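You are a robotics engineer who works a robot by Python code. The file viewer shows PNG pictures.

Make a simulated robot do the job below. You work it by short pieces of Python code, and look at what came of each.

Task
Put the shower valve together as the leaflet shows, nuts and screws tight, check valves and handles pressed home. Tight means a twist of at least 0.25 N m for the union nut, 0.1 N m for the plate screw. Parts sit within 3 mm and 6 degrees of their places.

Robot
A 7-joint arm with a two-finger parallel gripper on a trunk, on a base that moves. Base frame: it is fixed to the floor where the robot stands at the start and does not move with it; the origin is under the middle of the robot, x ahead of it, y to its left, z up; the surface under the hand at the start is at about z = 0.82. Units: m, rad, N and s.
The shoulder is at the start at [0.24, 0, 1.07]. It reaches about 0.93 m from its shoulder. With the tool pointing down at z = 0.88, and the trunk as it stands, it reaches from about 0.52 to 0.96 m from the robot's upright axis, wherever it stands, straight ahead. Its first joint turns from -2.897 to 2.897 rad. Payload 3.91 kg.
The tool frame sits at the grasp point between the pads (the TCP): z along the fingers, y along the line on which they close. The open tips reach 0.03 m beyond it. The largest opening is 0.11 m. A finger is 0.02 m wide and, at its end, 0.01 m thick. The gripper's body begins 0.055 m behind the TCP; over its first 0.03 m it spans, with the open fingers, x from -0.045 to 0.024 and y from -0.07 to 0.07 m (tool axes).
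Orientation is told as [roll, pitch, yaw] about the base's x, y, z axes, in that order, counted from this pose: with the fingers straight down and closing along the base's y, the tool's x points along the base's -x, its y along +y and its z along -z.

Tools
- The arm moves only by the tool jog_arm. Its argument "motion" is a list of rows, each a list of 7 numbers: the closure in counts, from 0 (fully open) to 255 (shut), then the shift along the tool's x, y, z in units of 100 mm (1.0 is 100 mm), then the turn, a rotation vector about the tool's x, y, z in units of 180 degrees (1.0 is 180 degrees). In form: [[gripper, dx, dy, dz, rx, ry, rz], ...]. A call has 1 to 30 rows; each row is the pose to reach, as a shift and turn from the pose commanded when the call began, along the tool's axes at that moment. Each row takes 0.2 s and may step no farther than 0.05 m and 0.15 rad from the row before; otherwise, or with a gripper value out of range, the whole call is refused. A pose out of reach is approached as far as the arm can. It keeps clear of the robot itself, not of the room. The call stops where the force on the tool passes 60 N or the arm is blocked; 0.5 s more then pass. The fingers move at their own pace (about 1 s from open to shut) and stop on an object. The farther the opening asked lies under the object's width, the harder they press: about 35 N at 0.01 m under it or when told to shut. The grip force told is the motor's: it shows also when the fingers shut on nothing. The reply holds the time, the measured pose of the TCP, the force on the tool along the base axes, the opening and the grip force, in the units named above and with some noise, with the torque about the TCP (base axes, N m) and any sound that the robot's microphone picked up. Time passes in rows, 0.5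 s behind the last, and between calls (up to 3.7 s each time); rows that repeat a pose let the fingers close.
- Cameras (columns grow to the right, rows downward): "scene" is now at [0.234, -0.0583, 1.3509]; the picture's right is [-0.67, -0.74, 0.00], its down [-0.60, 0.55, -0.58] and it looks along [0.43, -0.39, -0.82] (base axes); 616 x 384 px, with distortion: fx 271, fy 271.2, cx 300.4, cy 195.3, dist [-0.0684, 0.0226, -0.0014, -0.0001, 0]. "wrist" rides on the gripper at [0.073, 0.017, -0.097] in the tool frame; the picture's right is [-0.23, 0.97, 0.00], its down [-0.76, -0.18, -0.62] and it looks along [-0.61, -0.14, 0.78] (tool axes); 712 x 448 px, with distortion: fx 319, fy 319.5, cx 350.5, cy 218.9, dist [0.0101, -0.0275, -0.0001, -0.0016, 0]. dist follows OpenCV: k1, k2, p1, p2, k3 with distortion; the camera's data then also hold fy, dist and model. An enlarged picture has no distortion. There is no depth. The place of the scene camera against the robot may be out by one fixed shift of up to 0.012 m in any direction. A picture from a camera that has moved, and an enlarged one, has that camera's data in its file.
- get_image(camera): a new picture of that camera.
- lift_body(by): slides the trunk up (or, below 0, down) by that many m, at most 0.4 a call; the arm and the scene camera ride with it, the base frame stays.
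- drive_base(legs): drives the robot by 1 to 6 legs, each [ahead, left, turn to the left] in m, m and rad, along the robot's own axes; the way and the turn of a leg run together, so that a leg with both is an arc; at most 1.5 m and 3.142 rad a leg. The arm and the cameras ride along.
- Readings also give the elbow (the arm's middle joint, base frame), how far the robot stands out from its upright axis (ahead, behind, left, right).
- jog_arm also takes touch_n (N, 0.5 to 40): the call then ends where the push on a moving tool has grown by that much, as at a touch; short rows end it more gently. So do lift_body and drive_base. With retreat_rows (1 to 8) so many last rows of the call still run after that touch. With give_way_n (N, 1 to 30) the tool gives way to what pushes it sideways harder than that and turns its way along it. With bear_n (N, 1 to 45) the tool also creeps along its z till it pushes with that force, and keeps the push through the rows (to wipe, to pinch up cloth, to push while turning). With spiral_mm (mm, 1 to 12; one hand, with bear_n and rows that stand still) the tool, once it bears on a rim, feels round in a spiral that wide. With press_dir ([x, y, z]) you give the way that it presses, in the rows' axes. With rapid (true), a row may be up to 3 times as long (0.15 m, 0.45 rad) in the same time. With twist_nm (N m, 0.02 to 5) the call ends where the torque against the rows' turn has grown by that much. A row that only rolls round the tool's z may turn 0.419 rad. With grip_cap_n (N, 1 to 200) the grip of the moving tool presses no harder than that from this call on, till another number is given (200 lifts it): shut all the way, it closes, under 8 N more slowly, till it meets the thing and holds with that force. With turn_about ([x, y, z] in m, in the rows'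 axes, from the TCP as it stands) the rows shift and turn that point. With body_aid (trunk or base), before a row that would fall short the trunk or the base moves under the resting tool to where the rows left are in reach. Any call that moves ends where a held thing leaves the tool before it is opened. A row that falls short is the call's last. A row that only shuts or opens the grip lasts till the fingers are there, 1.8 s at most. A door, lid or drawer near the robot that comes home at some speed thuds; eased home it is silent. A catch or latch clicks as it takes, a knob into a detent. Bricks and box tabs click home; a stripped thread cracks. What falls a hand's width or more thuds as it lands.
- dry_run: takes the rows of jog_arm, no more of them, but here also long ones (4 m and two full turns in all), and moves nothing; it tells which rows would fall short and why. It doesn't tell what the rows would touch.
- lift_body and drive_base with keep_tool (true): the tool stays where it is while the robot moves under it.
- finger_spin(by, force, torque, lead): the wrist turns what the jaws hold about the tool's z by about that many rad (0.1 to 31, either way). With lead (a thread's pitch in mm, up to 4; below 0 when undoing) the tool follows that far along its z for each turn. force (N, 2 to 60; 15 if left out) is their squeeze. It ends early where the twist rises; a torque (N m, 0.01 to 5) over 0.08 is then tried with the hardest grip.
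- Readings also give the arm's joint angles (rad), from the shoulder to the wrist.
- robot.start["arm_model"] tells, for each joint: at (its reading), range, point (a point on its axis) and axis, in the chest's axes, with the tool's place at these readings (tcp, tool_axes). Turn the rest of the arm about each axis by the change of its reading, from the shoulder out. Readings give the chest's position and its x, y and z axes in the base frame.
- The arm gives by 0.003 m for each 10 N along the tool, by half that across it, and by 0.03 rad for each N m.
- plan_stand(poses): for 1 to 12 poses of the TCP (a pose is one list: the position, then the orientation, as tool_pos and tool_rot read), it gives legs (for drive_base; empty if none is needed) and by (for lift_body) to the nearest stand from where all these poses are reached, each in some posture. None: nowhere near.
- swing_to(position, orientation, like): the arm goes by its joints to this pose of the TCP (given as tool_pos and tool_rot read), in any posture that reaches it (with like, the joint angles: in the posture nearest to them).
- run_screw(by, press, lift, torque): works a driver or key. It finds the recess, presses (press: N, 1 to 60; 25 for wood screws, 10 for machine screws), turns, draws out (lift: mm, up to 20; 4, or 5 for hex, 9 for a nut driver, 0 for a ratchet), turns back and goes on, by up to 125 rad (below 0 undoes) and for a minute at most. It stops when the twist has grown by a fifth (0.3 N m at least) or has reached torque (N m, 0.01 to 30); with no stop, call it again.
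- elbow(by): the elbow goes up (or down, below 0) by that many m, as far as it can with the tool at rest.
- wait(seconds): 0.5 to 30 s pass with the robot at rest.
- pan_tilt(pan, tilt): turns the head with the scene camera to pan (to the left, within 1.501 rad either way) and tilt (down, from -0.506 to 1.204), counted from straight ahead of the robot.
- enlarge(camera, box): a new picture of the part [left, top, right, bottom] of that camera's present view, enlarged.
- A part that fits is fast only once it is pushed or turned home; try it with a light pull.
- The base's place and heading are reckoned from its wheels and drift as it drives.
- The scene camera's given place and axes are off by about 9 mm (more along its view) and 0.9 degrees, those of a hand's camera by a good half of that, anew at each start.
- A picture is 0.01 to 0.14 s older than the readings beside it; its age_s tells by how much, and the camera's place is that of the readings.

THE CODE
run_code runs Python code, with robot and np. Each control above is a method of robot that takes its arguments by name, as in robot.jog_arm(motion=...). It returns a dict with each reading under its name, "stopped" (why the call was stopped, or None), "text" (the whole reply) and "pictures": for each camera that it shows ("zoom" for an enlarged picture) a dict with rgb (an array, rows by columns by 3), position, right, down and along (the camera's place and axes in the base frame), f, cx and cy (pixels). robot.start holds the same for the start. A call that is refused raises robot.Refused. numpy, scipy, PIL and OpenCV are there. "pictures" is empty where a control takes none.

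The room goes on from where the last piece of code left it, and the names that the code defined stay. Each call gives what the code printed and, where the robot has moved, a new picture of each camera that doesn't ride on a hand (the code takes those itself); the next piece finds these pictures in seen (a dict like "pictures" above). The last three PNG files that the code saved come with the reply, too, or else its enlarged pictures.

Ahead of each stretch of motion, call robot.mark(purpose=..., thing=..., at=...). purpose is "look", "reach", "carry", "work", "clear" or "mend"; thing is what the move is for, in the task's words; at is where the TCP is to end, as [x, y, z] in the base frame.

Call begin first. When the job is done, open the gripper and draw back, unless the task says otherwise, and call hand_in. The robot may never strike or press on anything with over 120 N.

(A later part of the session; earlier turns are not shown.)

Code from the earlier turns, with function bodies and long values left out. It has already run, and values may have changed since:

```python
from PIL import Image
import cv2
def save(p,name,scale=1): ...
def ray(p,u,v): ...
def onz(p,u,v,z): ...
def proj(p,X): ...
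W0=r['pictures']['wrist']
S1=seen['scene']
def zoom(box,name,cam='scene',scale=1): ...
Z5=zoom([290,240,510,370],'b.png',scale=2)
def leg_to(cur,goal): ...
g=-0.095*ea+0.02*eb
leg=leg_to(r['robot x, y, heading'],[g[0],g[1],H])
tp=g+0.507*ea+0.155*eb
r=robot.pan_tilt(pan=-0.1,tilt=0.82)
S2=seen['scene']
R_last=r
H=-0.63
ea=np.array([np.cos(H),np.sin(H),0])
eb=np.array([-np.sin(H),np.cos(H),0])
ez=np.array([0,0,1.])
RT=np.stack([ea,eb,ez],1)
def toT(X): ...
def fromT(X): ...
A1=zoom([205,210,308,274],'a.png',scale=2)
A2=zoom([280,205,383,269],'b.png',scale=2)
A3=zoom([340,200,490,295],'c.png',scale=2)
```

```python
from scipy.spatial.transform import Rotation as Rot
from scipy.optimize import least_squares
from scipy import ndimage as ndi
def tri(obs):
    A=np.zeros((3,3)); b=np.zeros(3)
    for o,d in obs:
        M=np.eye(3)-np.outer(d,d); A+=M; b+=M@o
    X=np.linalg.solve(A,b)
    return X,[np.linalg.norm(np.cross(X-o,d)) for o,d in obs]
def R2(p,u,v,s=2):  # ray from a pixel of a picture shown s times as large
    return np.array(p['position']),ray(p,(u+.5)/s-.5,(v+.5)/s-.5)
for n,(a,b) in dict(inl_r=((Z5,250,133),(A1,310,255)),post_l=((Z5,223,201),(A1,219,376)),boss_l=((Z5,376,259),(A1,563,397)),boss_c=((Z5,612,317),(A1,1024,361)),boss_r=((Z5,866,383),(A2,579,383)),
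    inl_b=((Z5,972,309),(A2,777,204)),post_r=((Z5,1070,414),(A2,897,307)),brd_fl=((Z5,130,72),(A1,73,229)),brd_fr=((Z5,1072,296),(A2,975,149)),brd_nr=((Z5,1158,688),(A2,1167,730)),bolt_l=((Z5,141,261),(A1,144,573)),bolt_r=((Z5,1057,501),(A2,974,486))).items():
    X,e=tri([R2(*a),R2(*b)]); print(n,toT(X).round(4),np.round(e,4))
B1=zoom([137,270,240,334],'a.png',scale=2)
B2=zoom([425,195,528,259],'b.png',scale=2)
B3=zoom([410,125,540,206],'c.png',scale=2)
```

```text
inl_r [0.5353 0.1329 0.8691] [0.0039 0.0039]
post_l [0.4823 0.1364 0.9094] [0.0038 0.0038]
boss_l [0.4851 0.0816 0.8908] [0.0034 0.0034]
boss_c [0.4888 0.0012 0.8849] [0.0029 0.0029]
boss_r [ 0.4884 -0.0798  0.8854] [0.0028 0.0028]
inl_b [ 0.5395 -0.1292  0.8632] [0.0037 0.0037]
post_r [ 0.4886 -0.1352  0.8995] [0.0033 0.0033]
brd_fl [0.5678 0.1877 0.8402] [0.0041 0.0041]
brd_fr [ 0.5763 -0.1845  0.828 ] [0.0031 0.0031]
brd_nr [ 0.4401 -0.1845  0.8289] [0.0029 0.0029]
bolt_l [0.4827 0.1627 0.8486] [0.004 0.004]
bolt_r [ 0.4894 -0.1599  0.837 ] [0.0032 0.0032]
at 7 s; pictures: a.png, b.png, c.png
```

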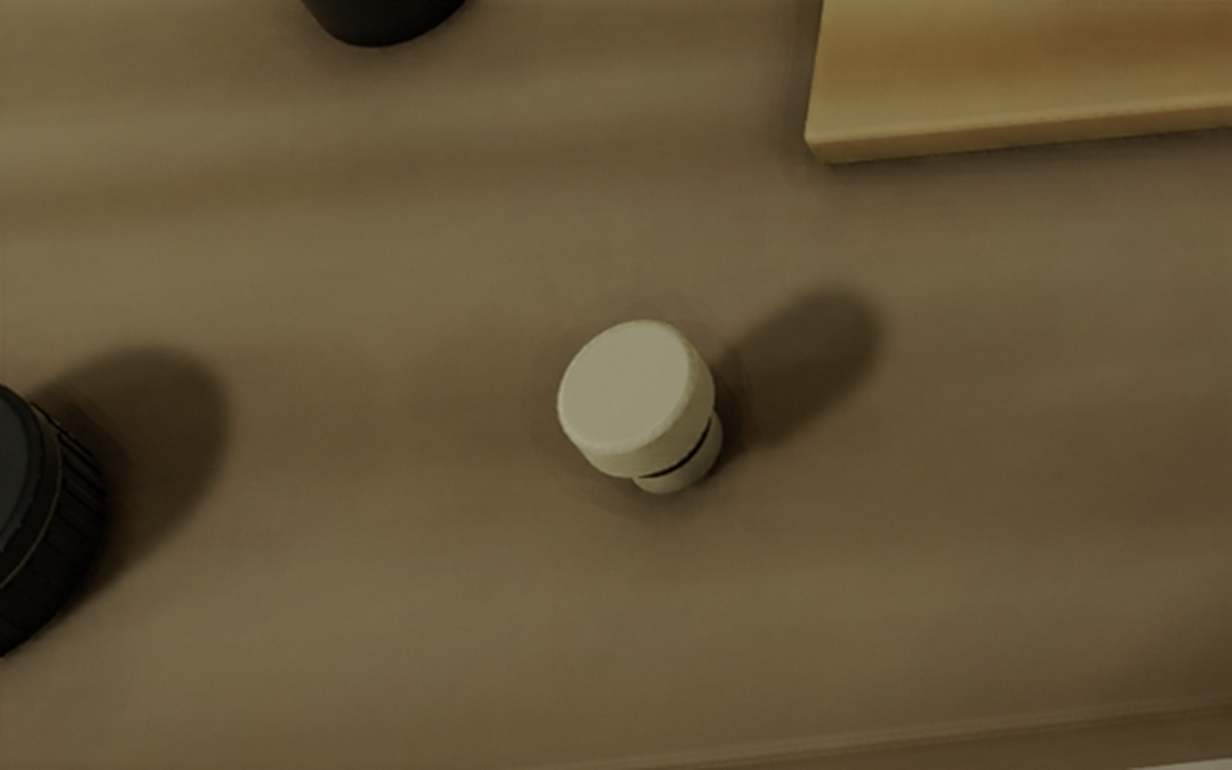

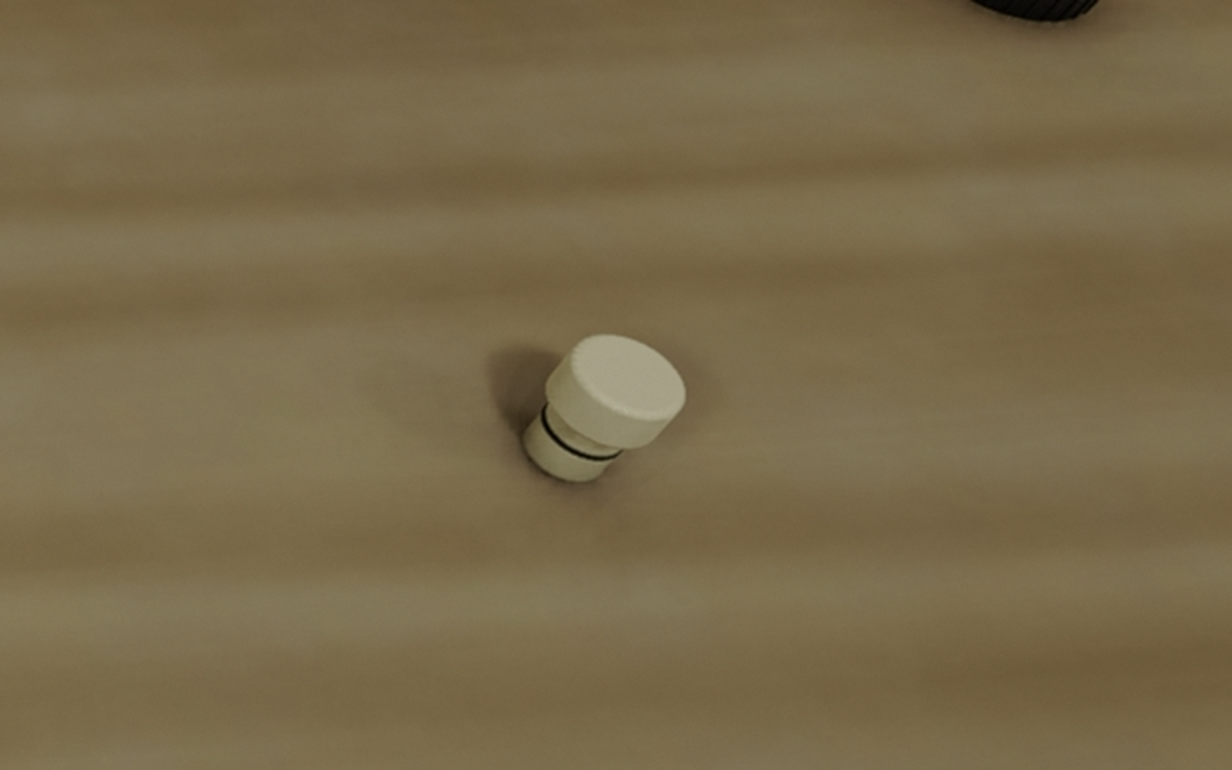

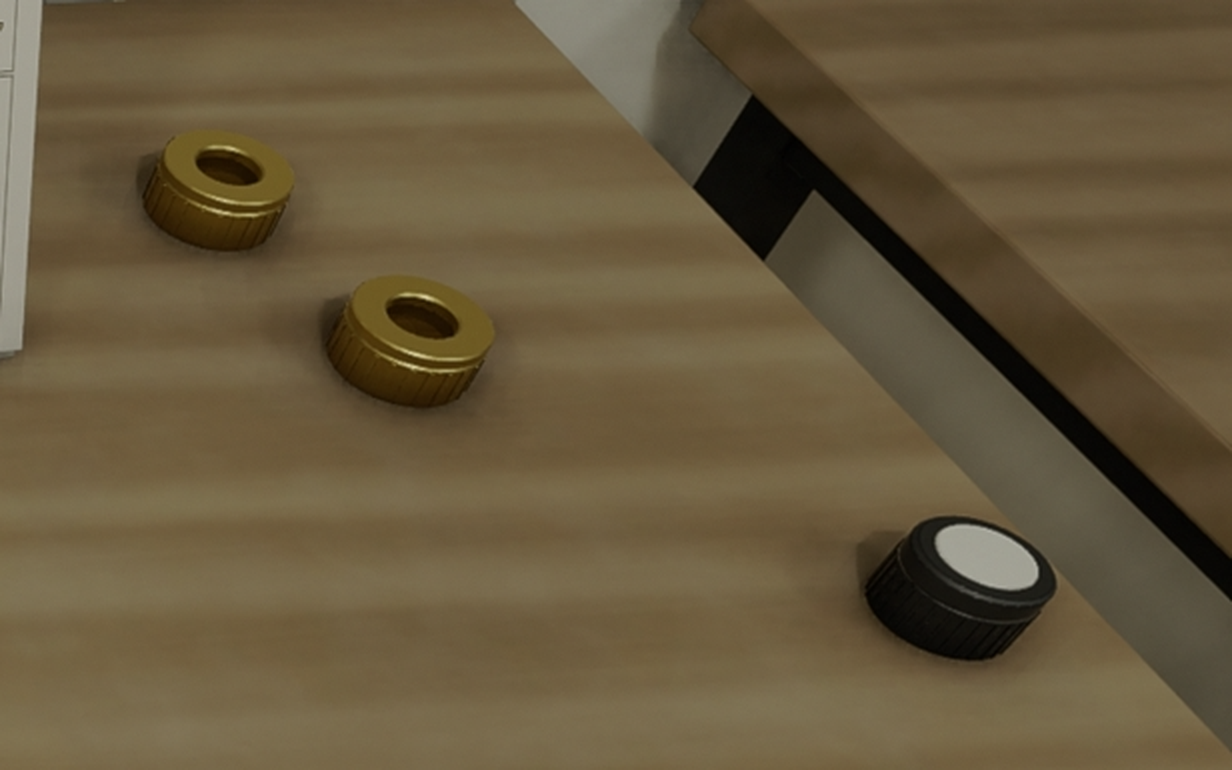

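```python
R0=np.diag([-1.,1,-1])
def rpy2R(rpy): return Rot.from_euler('xyz',rpy).as_matrix()@R0
def R2rpy(R): return Rot.from_matrix(R@R0.T).as_euler('xyz')
def Rdown(yawT=0.,pitch=0.,roll=0.): return RT@Rot.from_euler('xyz',[roll,pitch,yawT]).as_matrix()@R0
def pose(r): return np.array(r['tool_pos'],float),rpy2R(r['tool_rot'])
ST=dict(r=R_last,g=0.)
LOG=[]
def upd(r,show=True):
    ST['r']=r; LOG.append(r)
    if show:
        p,R=pose(r); e=Rot.from_matrix(RT.T@R@R0.T).as_euler('xyz')
        print('t',r['clock'],'T',toT(p).round(4),'rpyT',e.round(3),'F',toT(r['contact_force']).round(1),'M',toT(r['torque']).round(2),'w',r['gripper_width'],'gf',r['finger_force'],'q',r['joint angles'],'stopped:',r['stopped'])
        known=('clock','tool_pos','tool_rot','contact_force','torque:','gripper_width','finger_force','joint angles','elbow:','trunk travel','robot x','stands out','chest ','head pan')
        for l in r['text'].split('\n'):
            if not l.startswith(known): print('   >',l)
    return r
def cnt(w): return float(np.clip(255*(1-w/0.11),0,255))
def plan(wps,p0=None,Ra=None,g0=None,v=0.045,acc=0.02,blend=0.04,wmax=0.135,vend=None):
    """wps: list of (pos in T, R or None, grip or None). Returns a list of (pos base,R,grip), one for each row."""
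    if p0 is None: p0,Ra=pose(ST['r'])
    g0=ST['g'] if g0 is None else g0
    P=[np.array(p0)];Rs=[Ra];G=[g0]
    for w in wps:
        P.append(fromT(w[0])); Rs.append(Rs[-1] if len(w)<2 or w[1] is None else w[1]); G.append(G[-1] if len(w)<3 or w[2] is None else w[2])
    n=len(P)-1
    L=[max(np.linalg.norm(P[i+1]-P[i]),1e-6) for i in range(n)]
    def at(u):
        i=min(int(u),n-1); f=u-i
        return P[i]+(P[i+1]-P[i])*f
    us=np.linspace(0,n,400*n+1); pts=np.array([at(u) for u in us])
    for k in range(1,n):
        b=min(blend,0.5*L[k-1],0.5*L[k]); f0=b/L[k-1]; f1=b/L[k]
        A=at(k-f0);B=at(k+f1)
        for j in np.where((us>=k-f0)&(us<=k+f1))[0]:
            t=0.5*(us[j]-(k-f0))/f0 if us[j]<k else 0.5+0.5*(us[j]-k)/f1
            pts[j]=(1-t)**2*A+2*t*(1-t)*P[k]+t*t*B
    rv=[Rot.from_matrix(Rs[i].T@Rs[i+1]).as_rotvec() for i in range(n)]
    ds=np.linalg.norm(np.diff(pts,axis=0),axis=1)
    da=np.array([np.linalg.norm(rv[min(int(u),n-1)])/400 for u in (us[:-1]+us[1:])/2])
    s=np.concatenate([[0],np.cumsum(np.maximum(np.maximum(ds,da*v/wmax),1e-9))]); S=s[-1]
    N=1
    while True:
        k=np.arange(N); st=np.minimum(v,np.minimum(acc*(k+1),(vend or acc*0.6)+acc*0.8*(N-1-k)))
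        if st.sum()>=S: break
        N+=1
    ss=np.cumsum(st)*S/st.sum(); out=[]
    for x in ss:
        u=np.interp(x,s,us); i=min(int(u),n-1); f=u-i
        out.append((np.array([np.interp(u,us,pts[:,c]) for c in range(3)]),Rs[i]@Rot.from_rotvec(rv[i]*f).as_matrix(),G[i]+(G[i+1]-G[i])*f))
    return out
def torows(pl,p0=None,Ra=None):
    if p0 is None: p0,Ra=pose(ST['r'])
    return [[float(np.clip(round(g),0,255))]+list(map(float,Ra.T@(p-p0)*10))+list(map(float,Rot.from_matrix(Ra.T@R).as_rotvec()/np.pi)) for p,R,g in pl]
def go(wps,dry=False,tail=(),show=True,pk={},**kw):
    pl=plan(wps,**pk)
    for g in tail: pl.append((pl[-1][0],pl[-1][1],pl[-1][2] if g is None else g))
    rows=torows(pl)
    if dry:
        print(len(rows),robot.dry_run(motion=rows)['text']); return
    assert len(rows)<=30,len(rows)
    r=robot.jog_arm(motion=rows,**kw); ST['g']=rows[-1][0]
    return upd(r,show)
def mark(purpose,thing,pT): robot.mark(purpose=purpose,thing=thing,at=[float(x) for x in fromT(pT)])
AM=robot.start['arm_model']
def fk(q):
    Rr=np.eye(3); t=np.zeros(3); pts=[]
    for i in range(7):
        ax=np.array(AM['axis'][i]); ax=ax/np.linalg.norm(ax); pt=np.array(AM['point'][i])
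        pts.append(Rr@pt+t)
        Ri=Rot.from_rotvec(ax*(q[i]-AM['at'][i])).as_matrix()
        t=Rr@(pt-Ri@pt)+t; Rr=Rr@Ri
    return Rr@np.array(AM['tcp'])+t,Rr@np.array(AM['tool_axes']).T,pts
p,R,pts=fk(R_last['joint angles']); C=np.array(R_last['chest axes']).T
print(C@p+R_last['chest position'],R_last['tool_pos'],R2rpy(C@R))
print(toT(R_last['tool_pos']),toT(R_last['chest position']))
go([([0.393,0.207,0.95],Rdown(0),cnt(0.05)),([0.393,0.207,0.87],)],dry=True)
W1=robot.get_image(camera='wrist')['pictures']['wrist']; save(W1,'a.png',2)
print({k:v for k,v in W1.items() if k!='rgb'})
```

```text
[ 0.43461248 -0.10172128  1.1154736 ] [0.4348, -0.1019, 1.1142] [-0.00075335 -0.00066122 -0.63125744]
[0.41136421 0.17382214 1.1142    ] [0.04643254 0.02135507 1.0707    ]
8 every row is in reach
{'position': array([ 0.3863, -0.0442,  1.2124]), 'right': array([7.597e-01, 6.503e-01, 1.000e-04]), 'down': array([ 0.5085, -0.5941,  0.6232]), 'along': array([ 0.4053, -0.4734, -0.7821]), 'f': 319.0, 'cx': 350.5, 'cy': 218.9, 'fy': 319.5, 'dist': array([ 0.0101, -0.0275, -0.0001, -0.0016,  0.    ]), 'model': 'radial', 'age_s': 0.026}
at 7 s; pictures: scene, a.png
```

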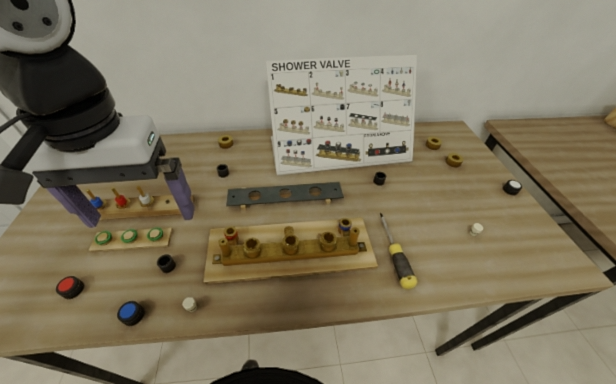

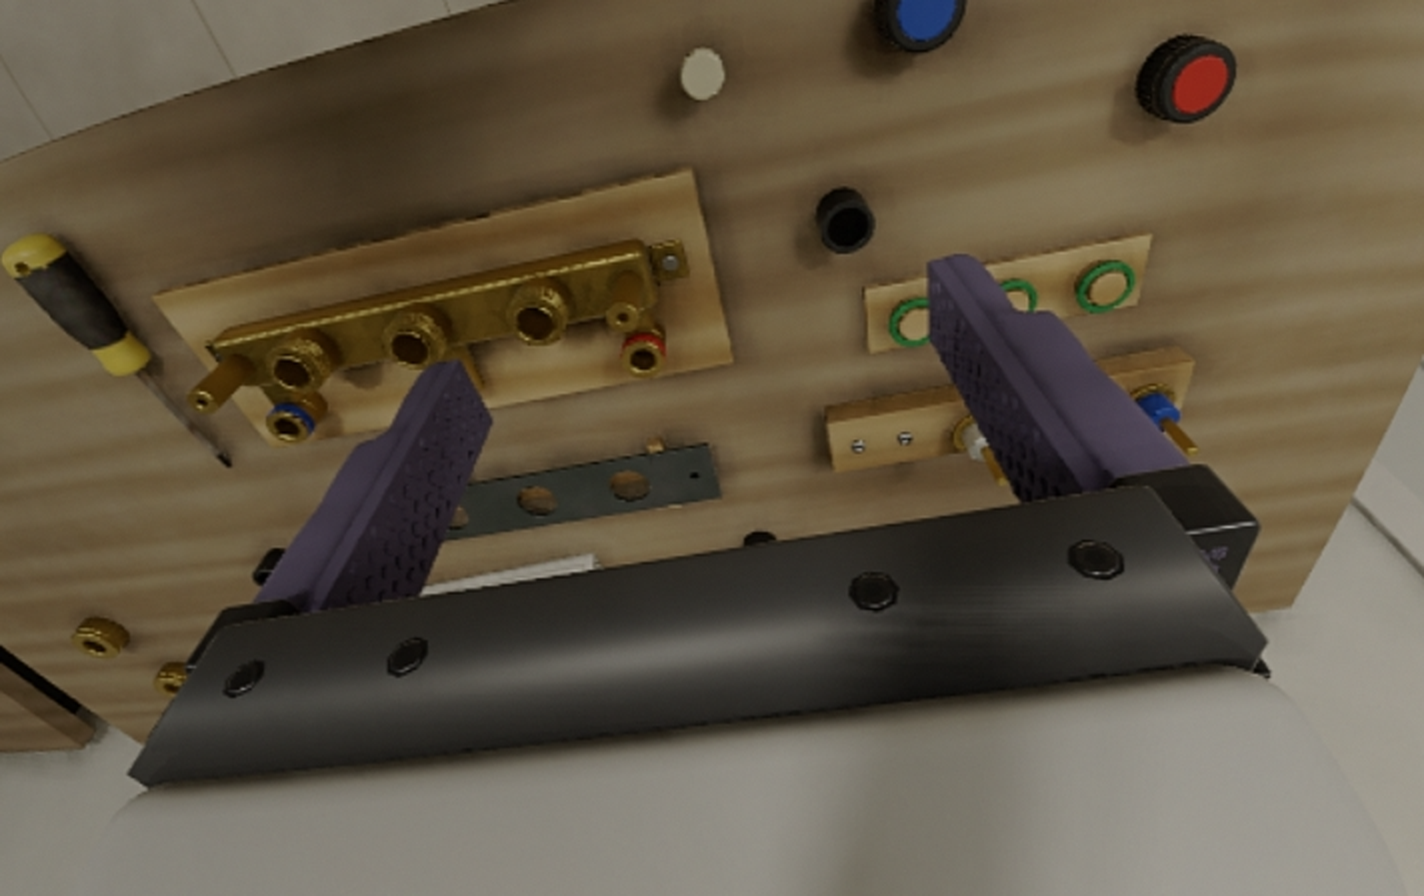

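```python
def camM(p): return np.stack([p['right'],p['down'],p['along']],1).astype(float),np.array(p['position'],float)
def orthon(M):
    U,_,Vt=np.linalg.svd(M); return U@Vt
pt_,Rt_=pose(R_last); Rc_,pc_=camM(W1)
print(Rt_.T@Rc_,Rt_.T@(pc_-pt_))
Rc0,pc0=camM(W0); pt0,Rt0=pose(robot.start); print(Rt0.T@Rc0,Rt0.T@(pc0-pt0))
CAL={'wrist':np.zeros(6),'scene':np.zeros(6)}
def corr(p,d=None):
    d=CAL[p['cam']] if d is None else d
    Rc,pc=camM(p); Rc=orthon(Rc); q=dict(p)
    q['position']=pc+Rc@d[:3]; Rn=Rc@Rot.from_rotvec(d[3:]).as_matrix()
    q['right'],q['down'],q['along']=Rn[:,0],Rn[:,1],Rn[:,2]
    return q
def pic(cam='wrist'):
    p=dict(robot.get_image(camera=cam)['pictures'][cam]); p['cam']=cam; p['stop']=len(LOG); ST[cam]=p; return p
def zm(box,cam='wrist'):
    Wd,Ht=(712,448) if cam=='wrist' else (616,384)
    l,t,r_,b=box; w=min(r_-l,Wd); h=min(b-t,Ht); l=np.clip(l,0,Wd-w); t=np.clip(t,0,Ht-h)
    p=dict(robot.enlarge(camera=cam,box=[int(l),int(t),int(l+w),int(t+h)])['pictures']['zoom']); p['cam']=cam; p['stop']=len(LOG); return p
def snap(XT,half,cam='wrist'):
    p=corr(ST[cam]); X=fromT(XT); u,v=proj(p,X)[0]
    d=(X-p['position'])@p['along']; h=max(p['f']*half/d,37 if cam=='wrist' else 32); w=h*1.6
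    return zm([u-w,v-h,u+w,v+h],cam)
def montage(ims,name,cols=2,scale=1):
    ims=[np.array(Image.fromarray(i if isinstance(i,np.ndarray) else i['rgb'])) for i in ims]
    h=max(i.shape[0] for i in ims); w=max(i.shape[1] for i in ims); rows=-(-len(ims)//cols)
    M=np.zeros((rows*h,min(cols,len(ims))*w,3),np.uint8)
    for k,i in enumerate(ims): M[k//cols*h:k//cols*h+i.shape[0],k%cols*w:k%cols*w+i.shape[1]]=i
    save({'rgb':M},name,scale)
W1=pic()
V1={}
V1['L']=zm([250,130,368,204]); V1['C']=zm([150,135,268,209]); V1['R']=zm([80,155,198,229]); V1['cv']=zm([292,0,410,74])
V1['fl']=zm([170,160,288,234]); V1['fr']=zm([430,110,548,184])
V1['sl']=zm([365,75,483,149]);V1['scr']=zm([385,185,503,259]);V1['g']=zm([490,105,608,179]);V1['red']=zm([535,0,653,74])
montage([V1['L'],V1['C'],V1['R'],V1['cv']],'a.png'); montage([V1['fl'],V1['fr']],'b.png'); montage([V1['sl'],V1['scr'],V1['g'],V1['red']],'c.png')
print({k:v for k,v in V1['L'].items() if k!='rgb'},V1['L']['rgb'].shape)
```

```text
[[-2.29764298e-01 -7.60449397e-01 -6.07319911e-01]
 [ 9.73263656e-01 -1.79084000e-01 -1.43914807e-01]
 [ 6.43499390e-04 -6.24140157e-01  7.81349547e-01]] [ 0.07329916  0.01807459 -0.09810872]
[[-2.26225987e-01 -7.61777219e-01 -6.07041497e-01]
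 [ 9.74126713e-01 -1.76838311e-01 -1.41193029e-01]
 [ 1.00000000e-04 -6.23300000e-01  7.82000000e-01]] [ 0.07321556  0.01552679 -0.0972    ]
{'position': array([ 0.3863, -0.0442,  1.2124]), 'right': array([7.597e-01, 6.503e-01, 1.000e-04]), 'down': array([ 0.5085, -0.5941,  0.6232]), 'along': array([ 0.4053, -0.4734, -0.7821]), 'f': 1928.7, 'cx': 606.0, 'cy': 537.7, 'age_s': 0.026, 'cam': 'wrist', 'stop': 0} (449, 712, 3)
at 7 s; pictures: a.png, b.png, c.png
```

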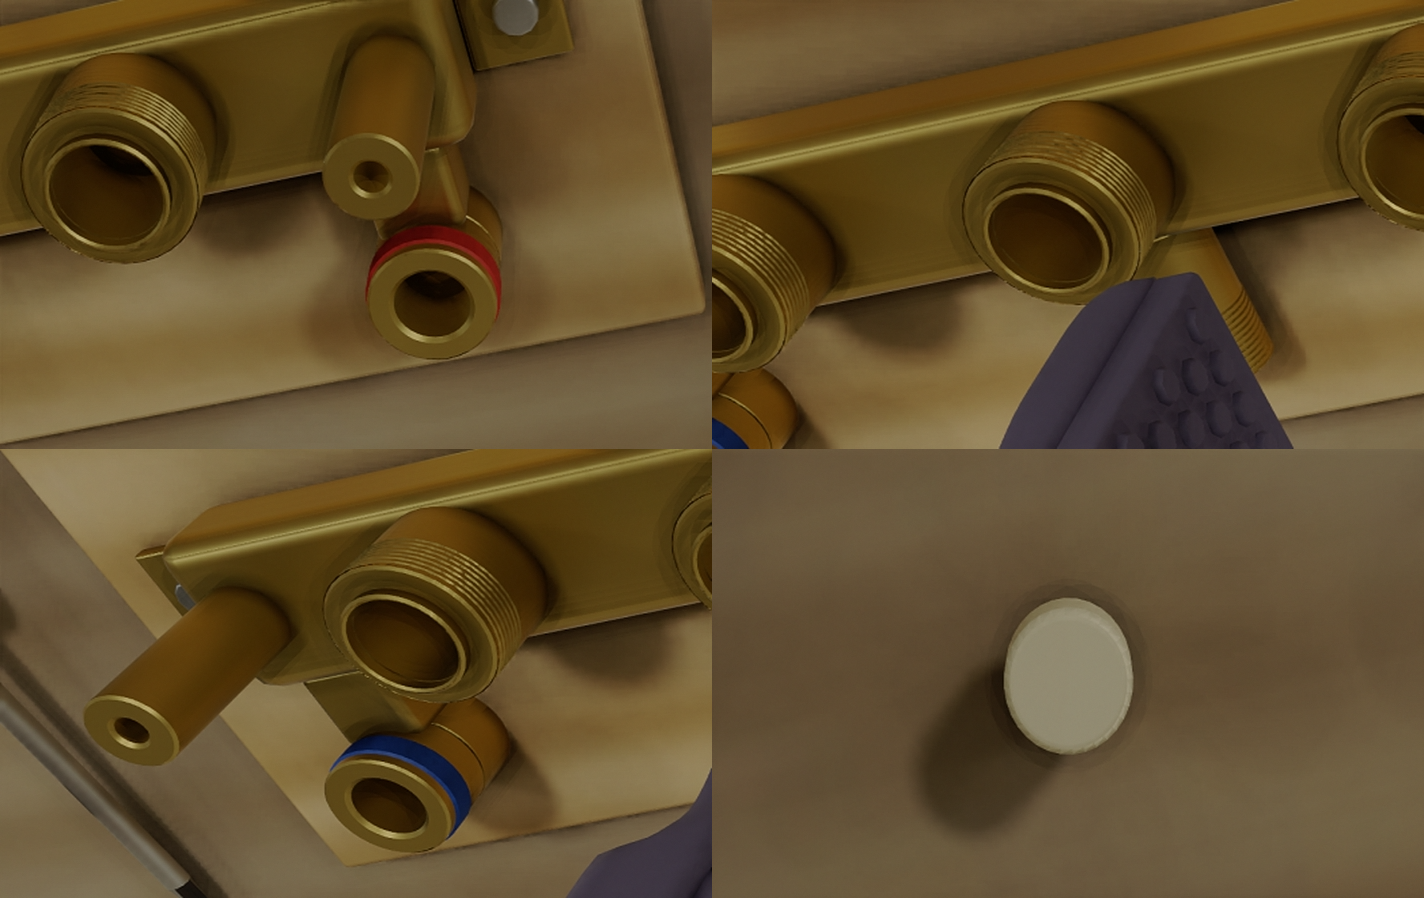

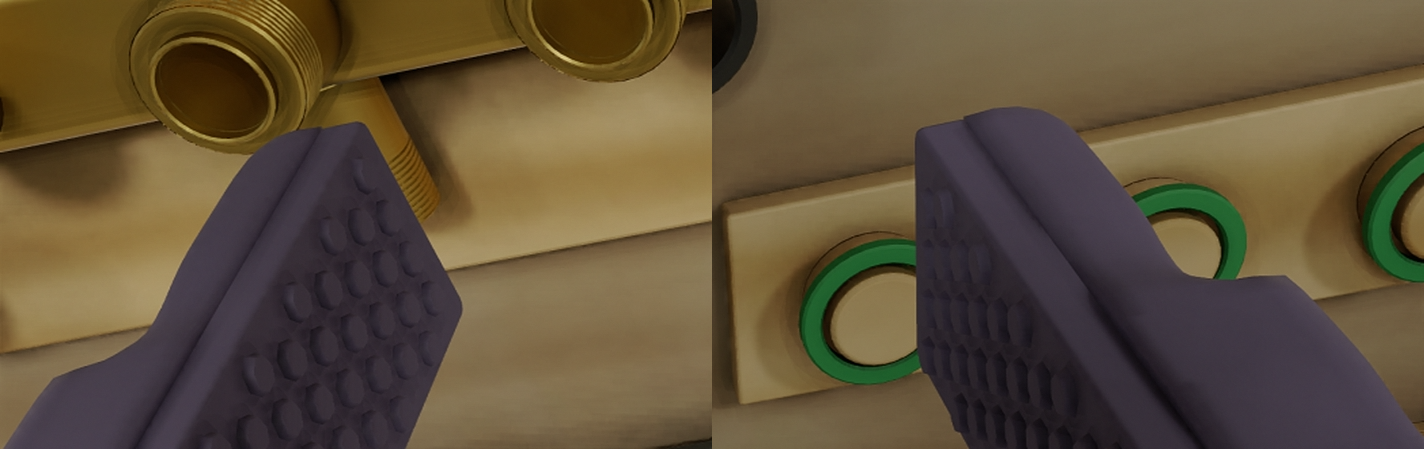

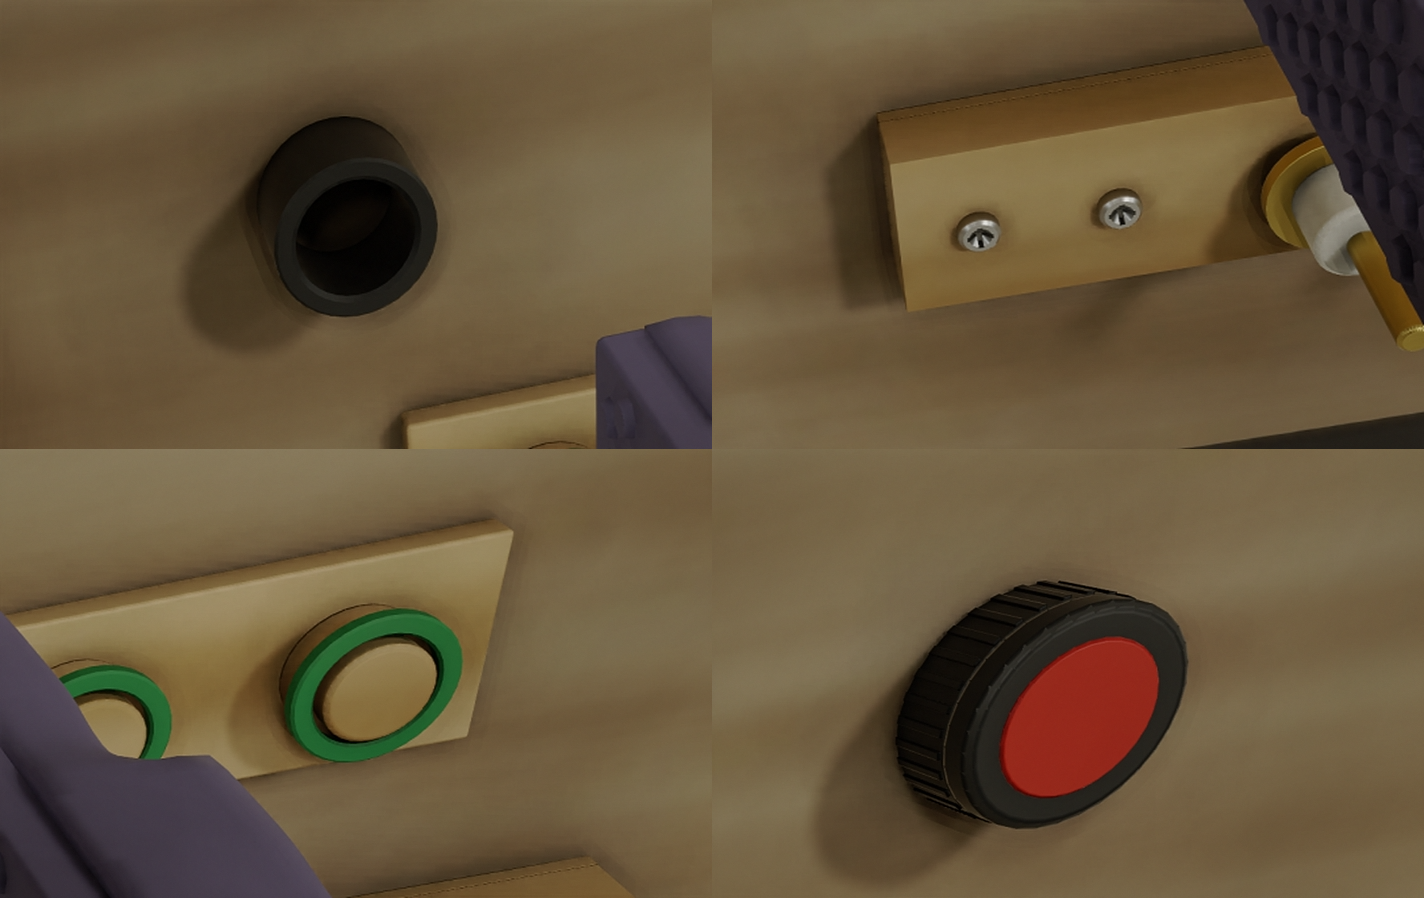

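```python
MR=orthon(Rt0.T@Rc0); Mp=np.array([0.0732,0.017,-0.0972])
def toolray(p,u,v,d=None):
    d=CAL['wrist'] if d is None else d
    q=dict(p); Rn=MR@Rot.from_rotvec(d[3:]).as_matrix(); q['position']=Mp+MR@d[:3]; q['right'],q['down'],q['along']=Rn.T
    return q['position'],ray(q,u,v)
for k,u,v in [('fl',363,122),('fl',465,305),('fr',204,130),('fr',208,372)]:
    o,d=toolray(V1[k],u,v); print(k,(o+d*(0.03-o[2])/d[2]).round(4))
print(toT(onz(V1['cv'],1067-712,680-449,0.85)))
mark('reach','check valve',[0.393,0.207,0.87])
r=go([([0.396,0.203,0.985],Rdown(0),cnt(0.06))])
W2=pic(); save(W2,'a.png',2)
pt_,Rt_=pose(r); Rc_,pc_=camM(W2); print(Rt_.T@(pc_-pt_), Rot.from_matrix(MR.T@Rt_.T@orthon(Rc_)).as_rotvec())
p,R,pts=fk(r['joint angles']); C=np.array(r['chest axes']).T
print(C@p+r['chest position']-r['tool_pos'],r['chest position'],r['robot x, y, heading'])
```

```text
fl [ 0.0095 -0.0551  0.03  ]
fl [-0.0086 -0.0549  0.03  ]
fr [0.0094 0.051  0.03  ]
fr [-0.0104  0.0511  0.03  ]
[0.3943667  0.17925694 0.85      ]
t 8.4 T [0.3977 0.2026 0.9854] rpyT [-0.001  0.002 -0.003] F [-0.1 -0.1 -0.4] M [-0.01 -0.02  0.02] w 0.0599 gf 0.1 q [-1.857, 1.73, 1.232, 2.382, 1.213, 1.684, 2.569] stopped: None
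   > joints allow a turn about the tool's z of: [0.524, -1.396]
[ 0.07462037  0.01698471 -0.09776799] [1.31410798e-03 7.67529055e-05 9.77597029e-04]
[-0.00052142  0.00212756  0.00104161] [0.0501, -0.0101, 1.0706] [-0.0599, 0.073, -0.63]
at 8 s; pictures: scene, a.png
```

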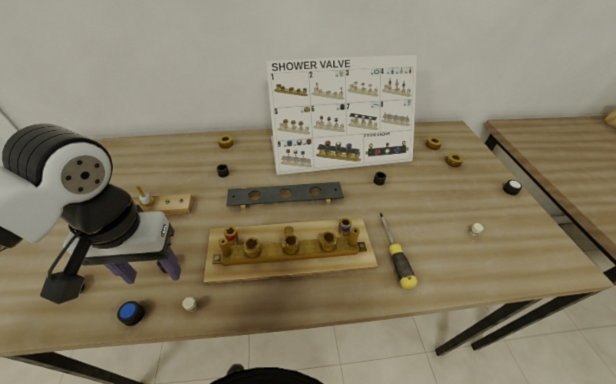

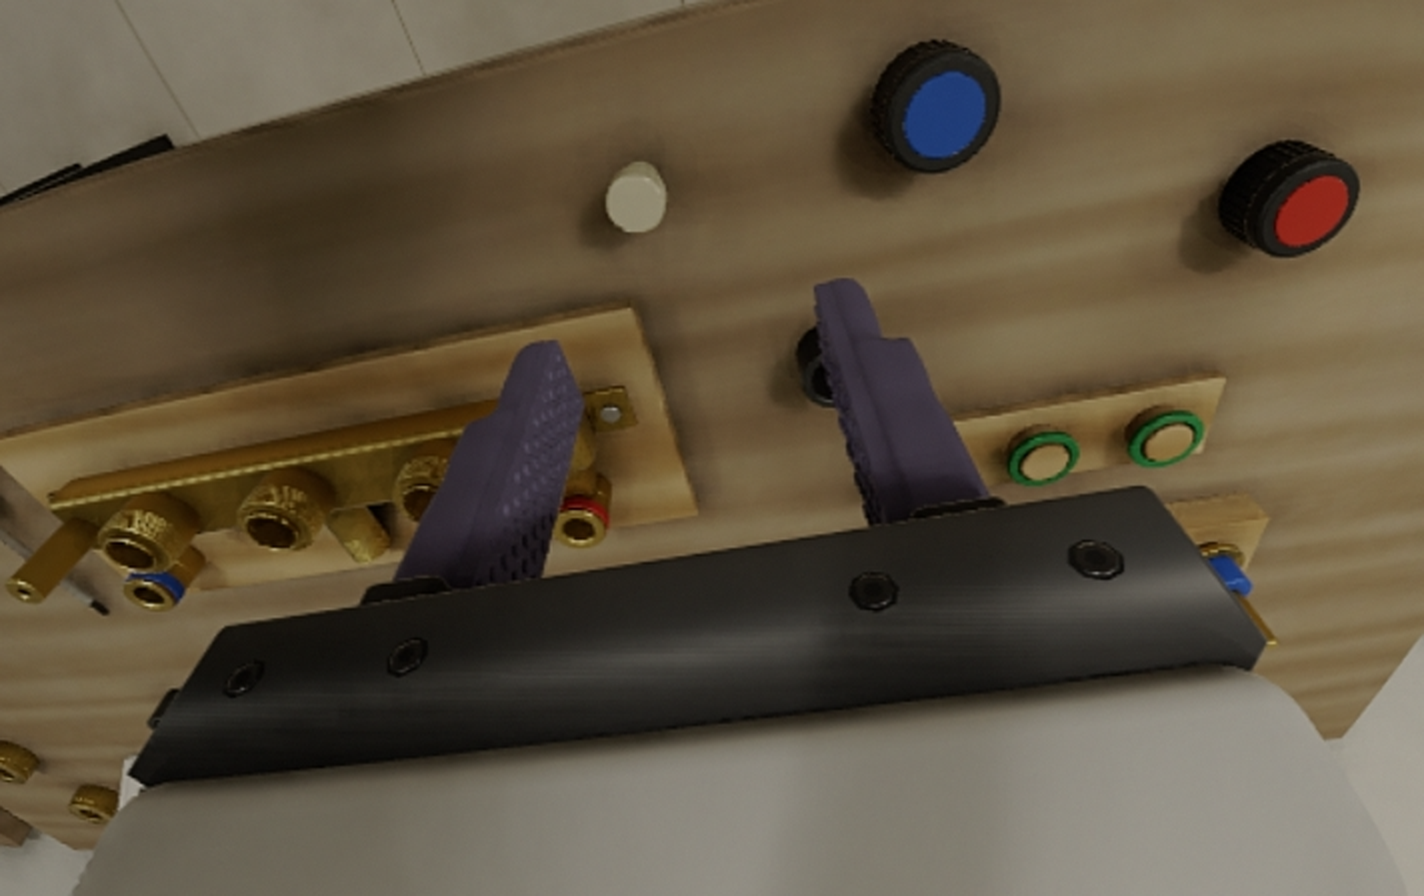

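```python
def toolfromcam(p):
    Rc,pc=camM(p); Rt=orthon(Rc)@MR.T; return pc-Rt@Mp,Rt
for W in (W1,W2):
    p,R=toolfromcam(W); print(toT(p).round(4),Rot.from_matrix(RT.T@R@R0.T).as_euler('xyz').round(4))
for i in range(3):
    w=robot.get_image(camera='wrist')['pictures']['wrist']; print(w['position'],w['along'])
V2={}
V2['cv']=zm([260,62,378,136]); V2['L']=zm([235,200,353,274]); V2['C']=zm([90,220,208,294]); V2['R']=zm([0,240,118,314])
V2['fl']=zm([230,160,348,234]); V2['fr']=zm([370,130,488,204]); V2['blue']=zm([410,15,528,89]); V2['red']=zm([585,62,703,136]); V2['g']=zm([495,185,613,259])
montage([V2['cv'],V2['L'],V2['C'],V2['R']],'a.png'); montage([V2['fl'],V2['fr'],V2['red'],V2['g']],'b.png')
S3=pic('scene'); SF=zm([95,235,198,299],'scene'); save(SF,'c.png',2)
```

```text
[0.4113 0.1746 1.1152] [ 0.0002  0.     -0.0046]
[0.3962 0.2026 0.9859] [-0.0001  0.0031 -0.0037]
[ 0.3908 -0.0128  1.0833] [ 0.4036 -0.4718 -0.7839]
[ 0.3908 -0.0128  1.0833] [ 0.4036 -0.4718 -0.7839]
[ 0.3908 -0.0128  1.0833] [ 0.4036 -0.4718 -0.7839]
at 8 s; pictures: a.png, b.png, c.png
```

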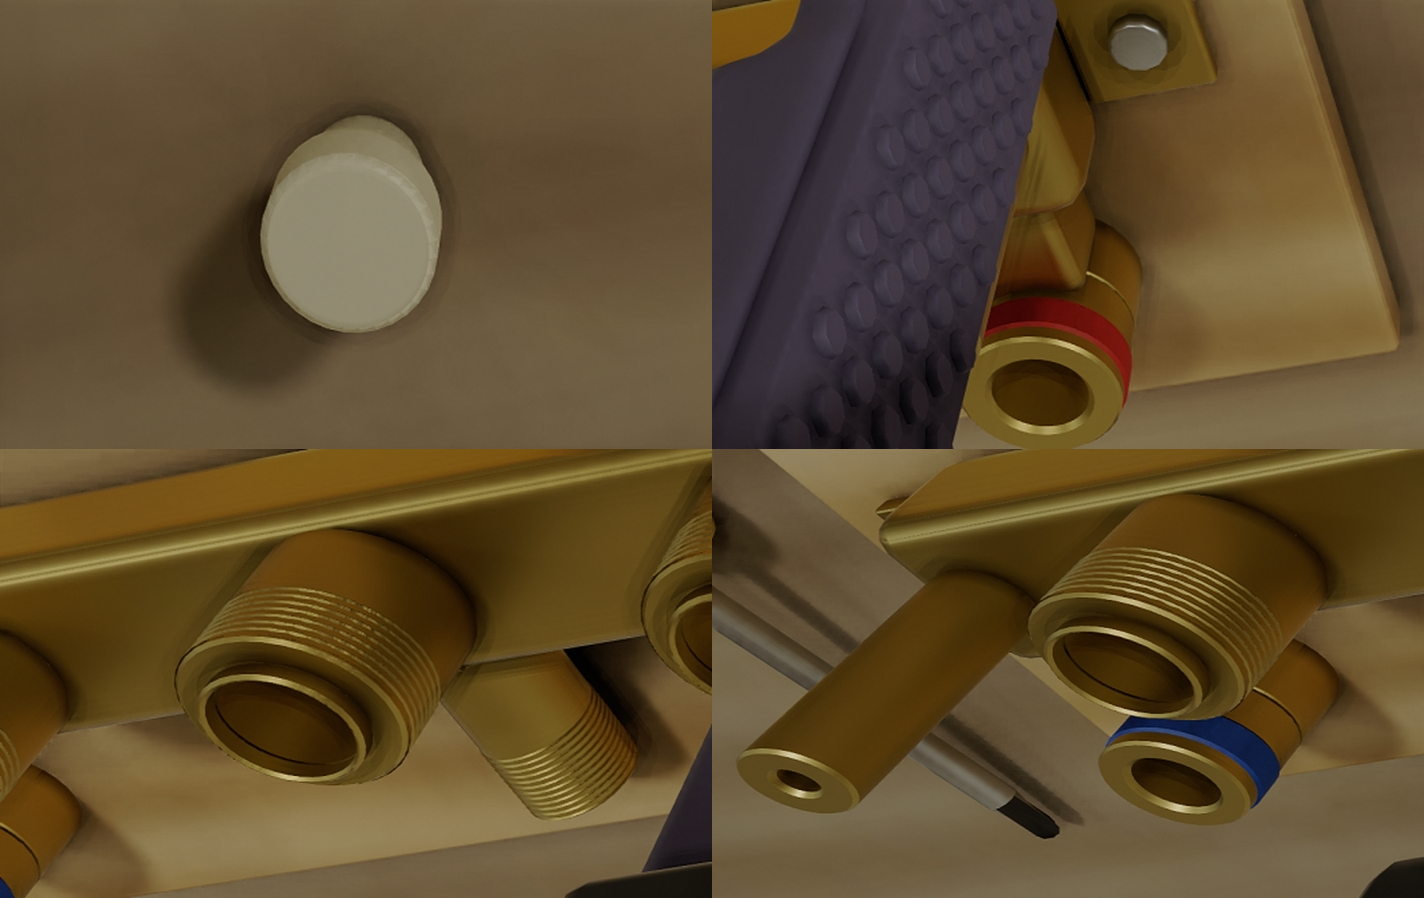

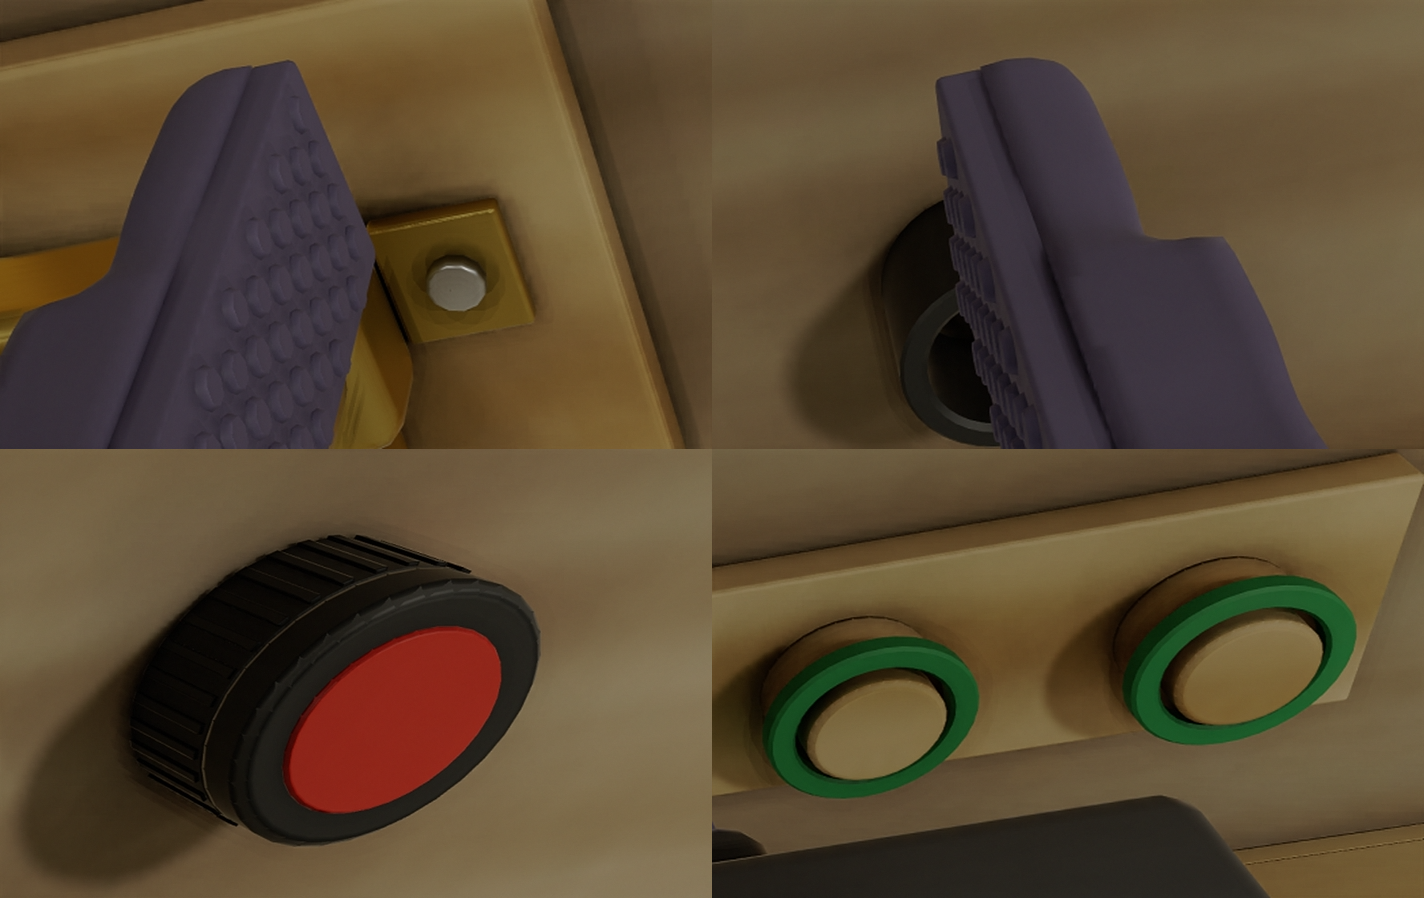

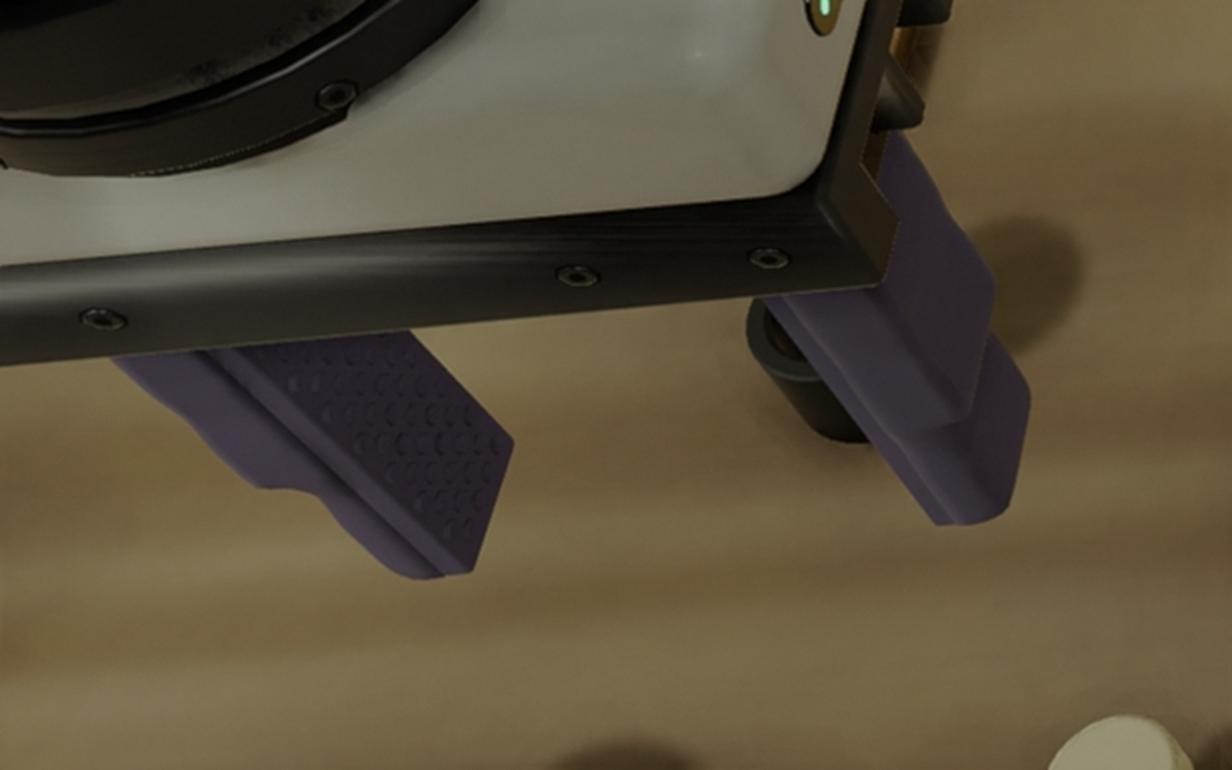

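```python
def sample(p,XT,img=None):
    uv=proj(p,fromT(XT.reshape(-1,3))); img=p['rgb'].astype(float) if img is None else img
    o=np.stack([ndi.map_coordinates(img[...,c],[uv[:,1],uv[:,0]],order=1,mode='constant',cval=np.nan) for c in range(3)],-1)
    return o.reshape(XT.shape[:-1]+(3,))
def ortho(p,cT,half,n=360,gain=None):
    q=corr(p); g=np.linspace(half,-half,n); A,B=np.meshgrid(g,g,indexing='ij')
    o=np.nan_to_num(sample(q,np.stack([cT[0]+A,cT[1]+B,np.full_like(A,cT[2])],-1)))
    gain=gain or min(230/max(np.percentile(o,99.5),1),4)
    return np.ascontiguousarray(np.clip(o*gain,0,255).astype(np.uint8))
def fitc(p,cT,r,sc=0.002,sr=0.0005,arcs=None,fixr=False,sign=0,win=0.0004):
    """horizontal circle near cT (T frame) with radius r+-sr; arcs in degrees (0 = away from the robot, 90 = left)."""
    q=corr(p); img=ndi.gaussian_filter(p['rgb'].astype(float),(0.8,0.8,0)); img=np.sqrt(img)*16
    res=max(r/120,4e-5); half=r+sr+sc+0.001; n=int(2*half/res)|1; g=(np.arange(n)-n//2)*res
    A,B=np.meshgrid(g,g,indexing='ij'); O=sample(q,np.stack([cT[0]+A,cT[1]+B,np.full_like(A,cT[2])],-1),img)
    GA=np.nan_to_num(np.gradient(O,axis=0)); GB=np.nan_to_num(np.gradient(O,axis=1))
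    if arcs is None: arcs=[(0,360)]
    th=np.radians(np.concatenate([np.arange(a,b,4.) for a,b in arcs])); c_,s_=np.cos(th),np.sin(th)
    def G(a,b,order=0):
        co=[a/res+n//2,b/res+n//2]
        return [np.stack([ndi.map_coordinates(M[...,c],co,order=order,mode='nearest') for c in range(3)],-1) for M in (GA,GB)]
    def mag(a,b,order=0):
        ga,gb=G(a,b,order); gr=ga*c_[:,None]+gb*s_[:,None]; m=np.linalg.norm(gr,axis=-1)
        if sign: m=m*(sign*gr.sum(-1)>0)
        return m
    st=res*1.5; xs=np.arange(-sc,sc+1e-9,st); best=(-1,)
    XA,XB=np.meshgrid(xs,xs,indexing='ij')
    for rr in ([r] if fixr else np.arange(r-sr,r+sr+1e-9,st)):
        s=np.sqrt(mag(XA[...,None]+rr*c_,XB[...,None]+rr*s_)).sum(-1); k=np.unravel_index(s.argmax(),s.shape)
        if s[k]>best[0]: best=(s[k],xs[k[0]],xs[k[1]],rr)
    x=np.array(best[1:])
    for it in range(2):
        d=np.linspace(-win,win,33)[:,None]; m=mag(x[0]+(x[2]+d)*c_,x[1]+(x[2]+d)*s_,1)*np.exp(-0.5*(d/win)**2)
        w=np.maximum(m-0.7*m.max(0),0); ok=m.max(0)>0.15*np.median(m.max(0))+1e-9
        k=m.argmax(0); w=w*(np.abs(np.arange(33)[:,None]-k)<=6)
        dd=(w*d).sum(0)/np.maximum(w.sum(0),1e-9); E=np.stack([x[0]+(x[2]+dd)*c_,x[1]+(x[2]+dd)*s_],1)[ok]
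        f=lambda y:(np.hypot(E[:,0]-y[0],E[:,1]-y[1])-(r if fixr else y[2]))*1e3
        sol=least_squares(f,x,loss='cauchy',f_scale=0.06,x_scale=1e-3); x=sol.x
        if fixr: x[2]=r
    c=np.array([cT[0]+x[0],cT[1]+x[1],cT[2]]); uv=proj(q,fromT(c))[0]
    o=ortho(p,c,x[2]*1.0+0.006,356); k=355/(2*(x[2]+0.006))
    for t in np.radians(np.arange(0,360,10)): cv2.circle(o,(int(round(177.5-x[2]*k*np.sin(t))),int(round(177.5-x[2]*k*np.cos(t)))),1,(0,255,255),-1)
    dist=np.linalg.norm(fromT(c)-q['position'])
    return dict(c=c,r=x[2],uv=uv,p=p,ang=x[2]/dist,err=float(np.median(np.abs(sol.fun))),im=o)
def px2T(p,u,v,z): return toT(onz(corr(p),u,v,z))
for P_ in (A1,A2,B1,B2,B3,A3): P_['cam']='scene'; P_['stop']=0
ims=[]
for p,u,v,z in [(V1['L'],433,302,.87),(V1['L'],371,176,.905),(V1['L'],108,195,.888),(V1['C'],334,242,.888),(V2['L'],330,392,.87),(V2['C'],281,277,.888),(V2['R'],86,331,.905),(V2['R'],464,333,.87)]:
    c=px2T(p,u,v,z); print(c.round(4)); ims.append(ortho(p,c,0.018,356))
montage(ims,'a.png',4)
```

```text
[0.5348 0.1085 0.87  ]
[0.4871 0.1138 0.905 ]
[0.4877 0.06   0.888 ]
[ 0.4866 -0.0177  0.888 ]
[0.529  0.1112 0.87  ]
[ 0.482  -0.0127  0.888 ]
[ 0.4776 -0.1338  0.905 ]
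[ 0.5253 -0.1319  0.87  ]
at 8 s; pictures: a.png
```

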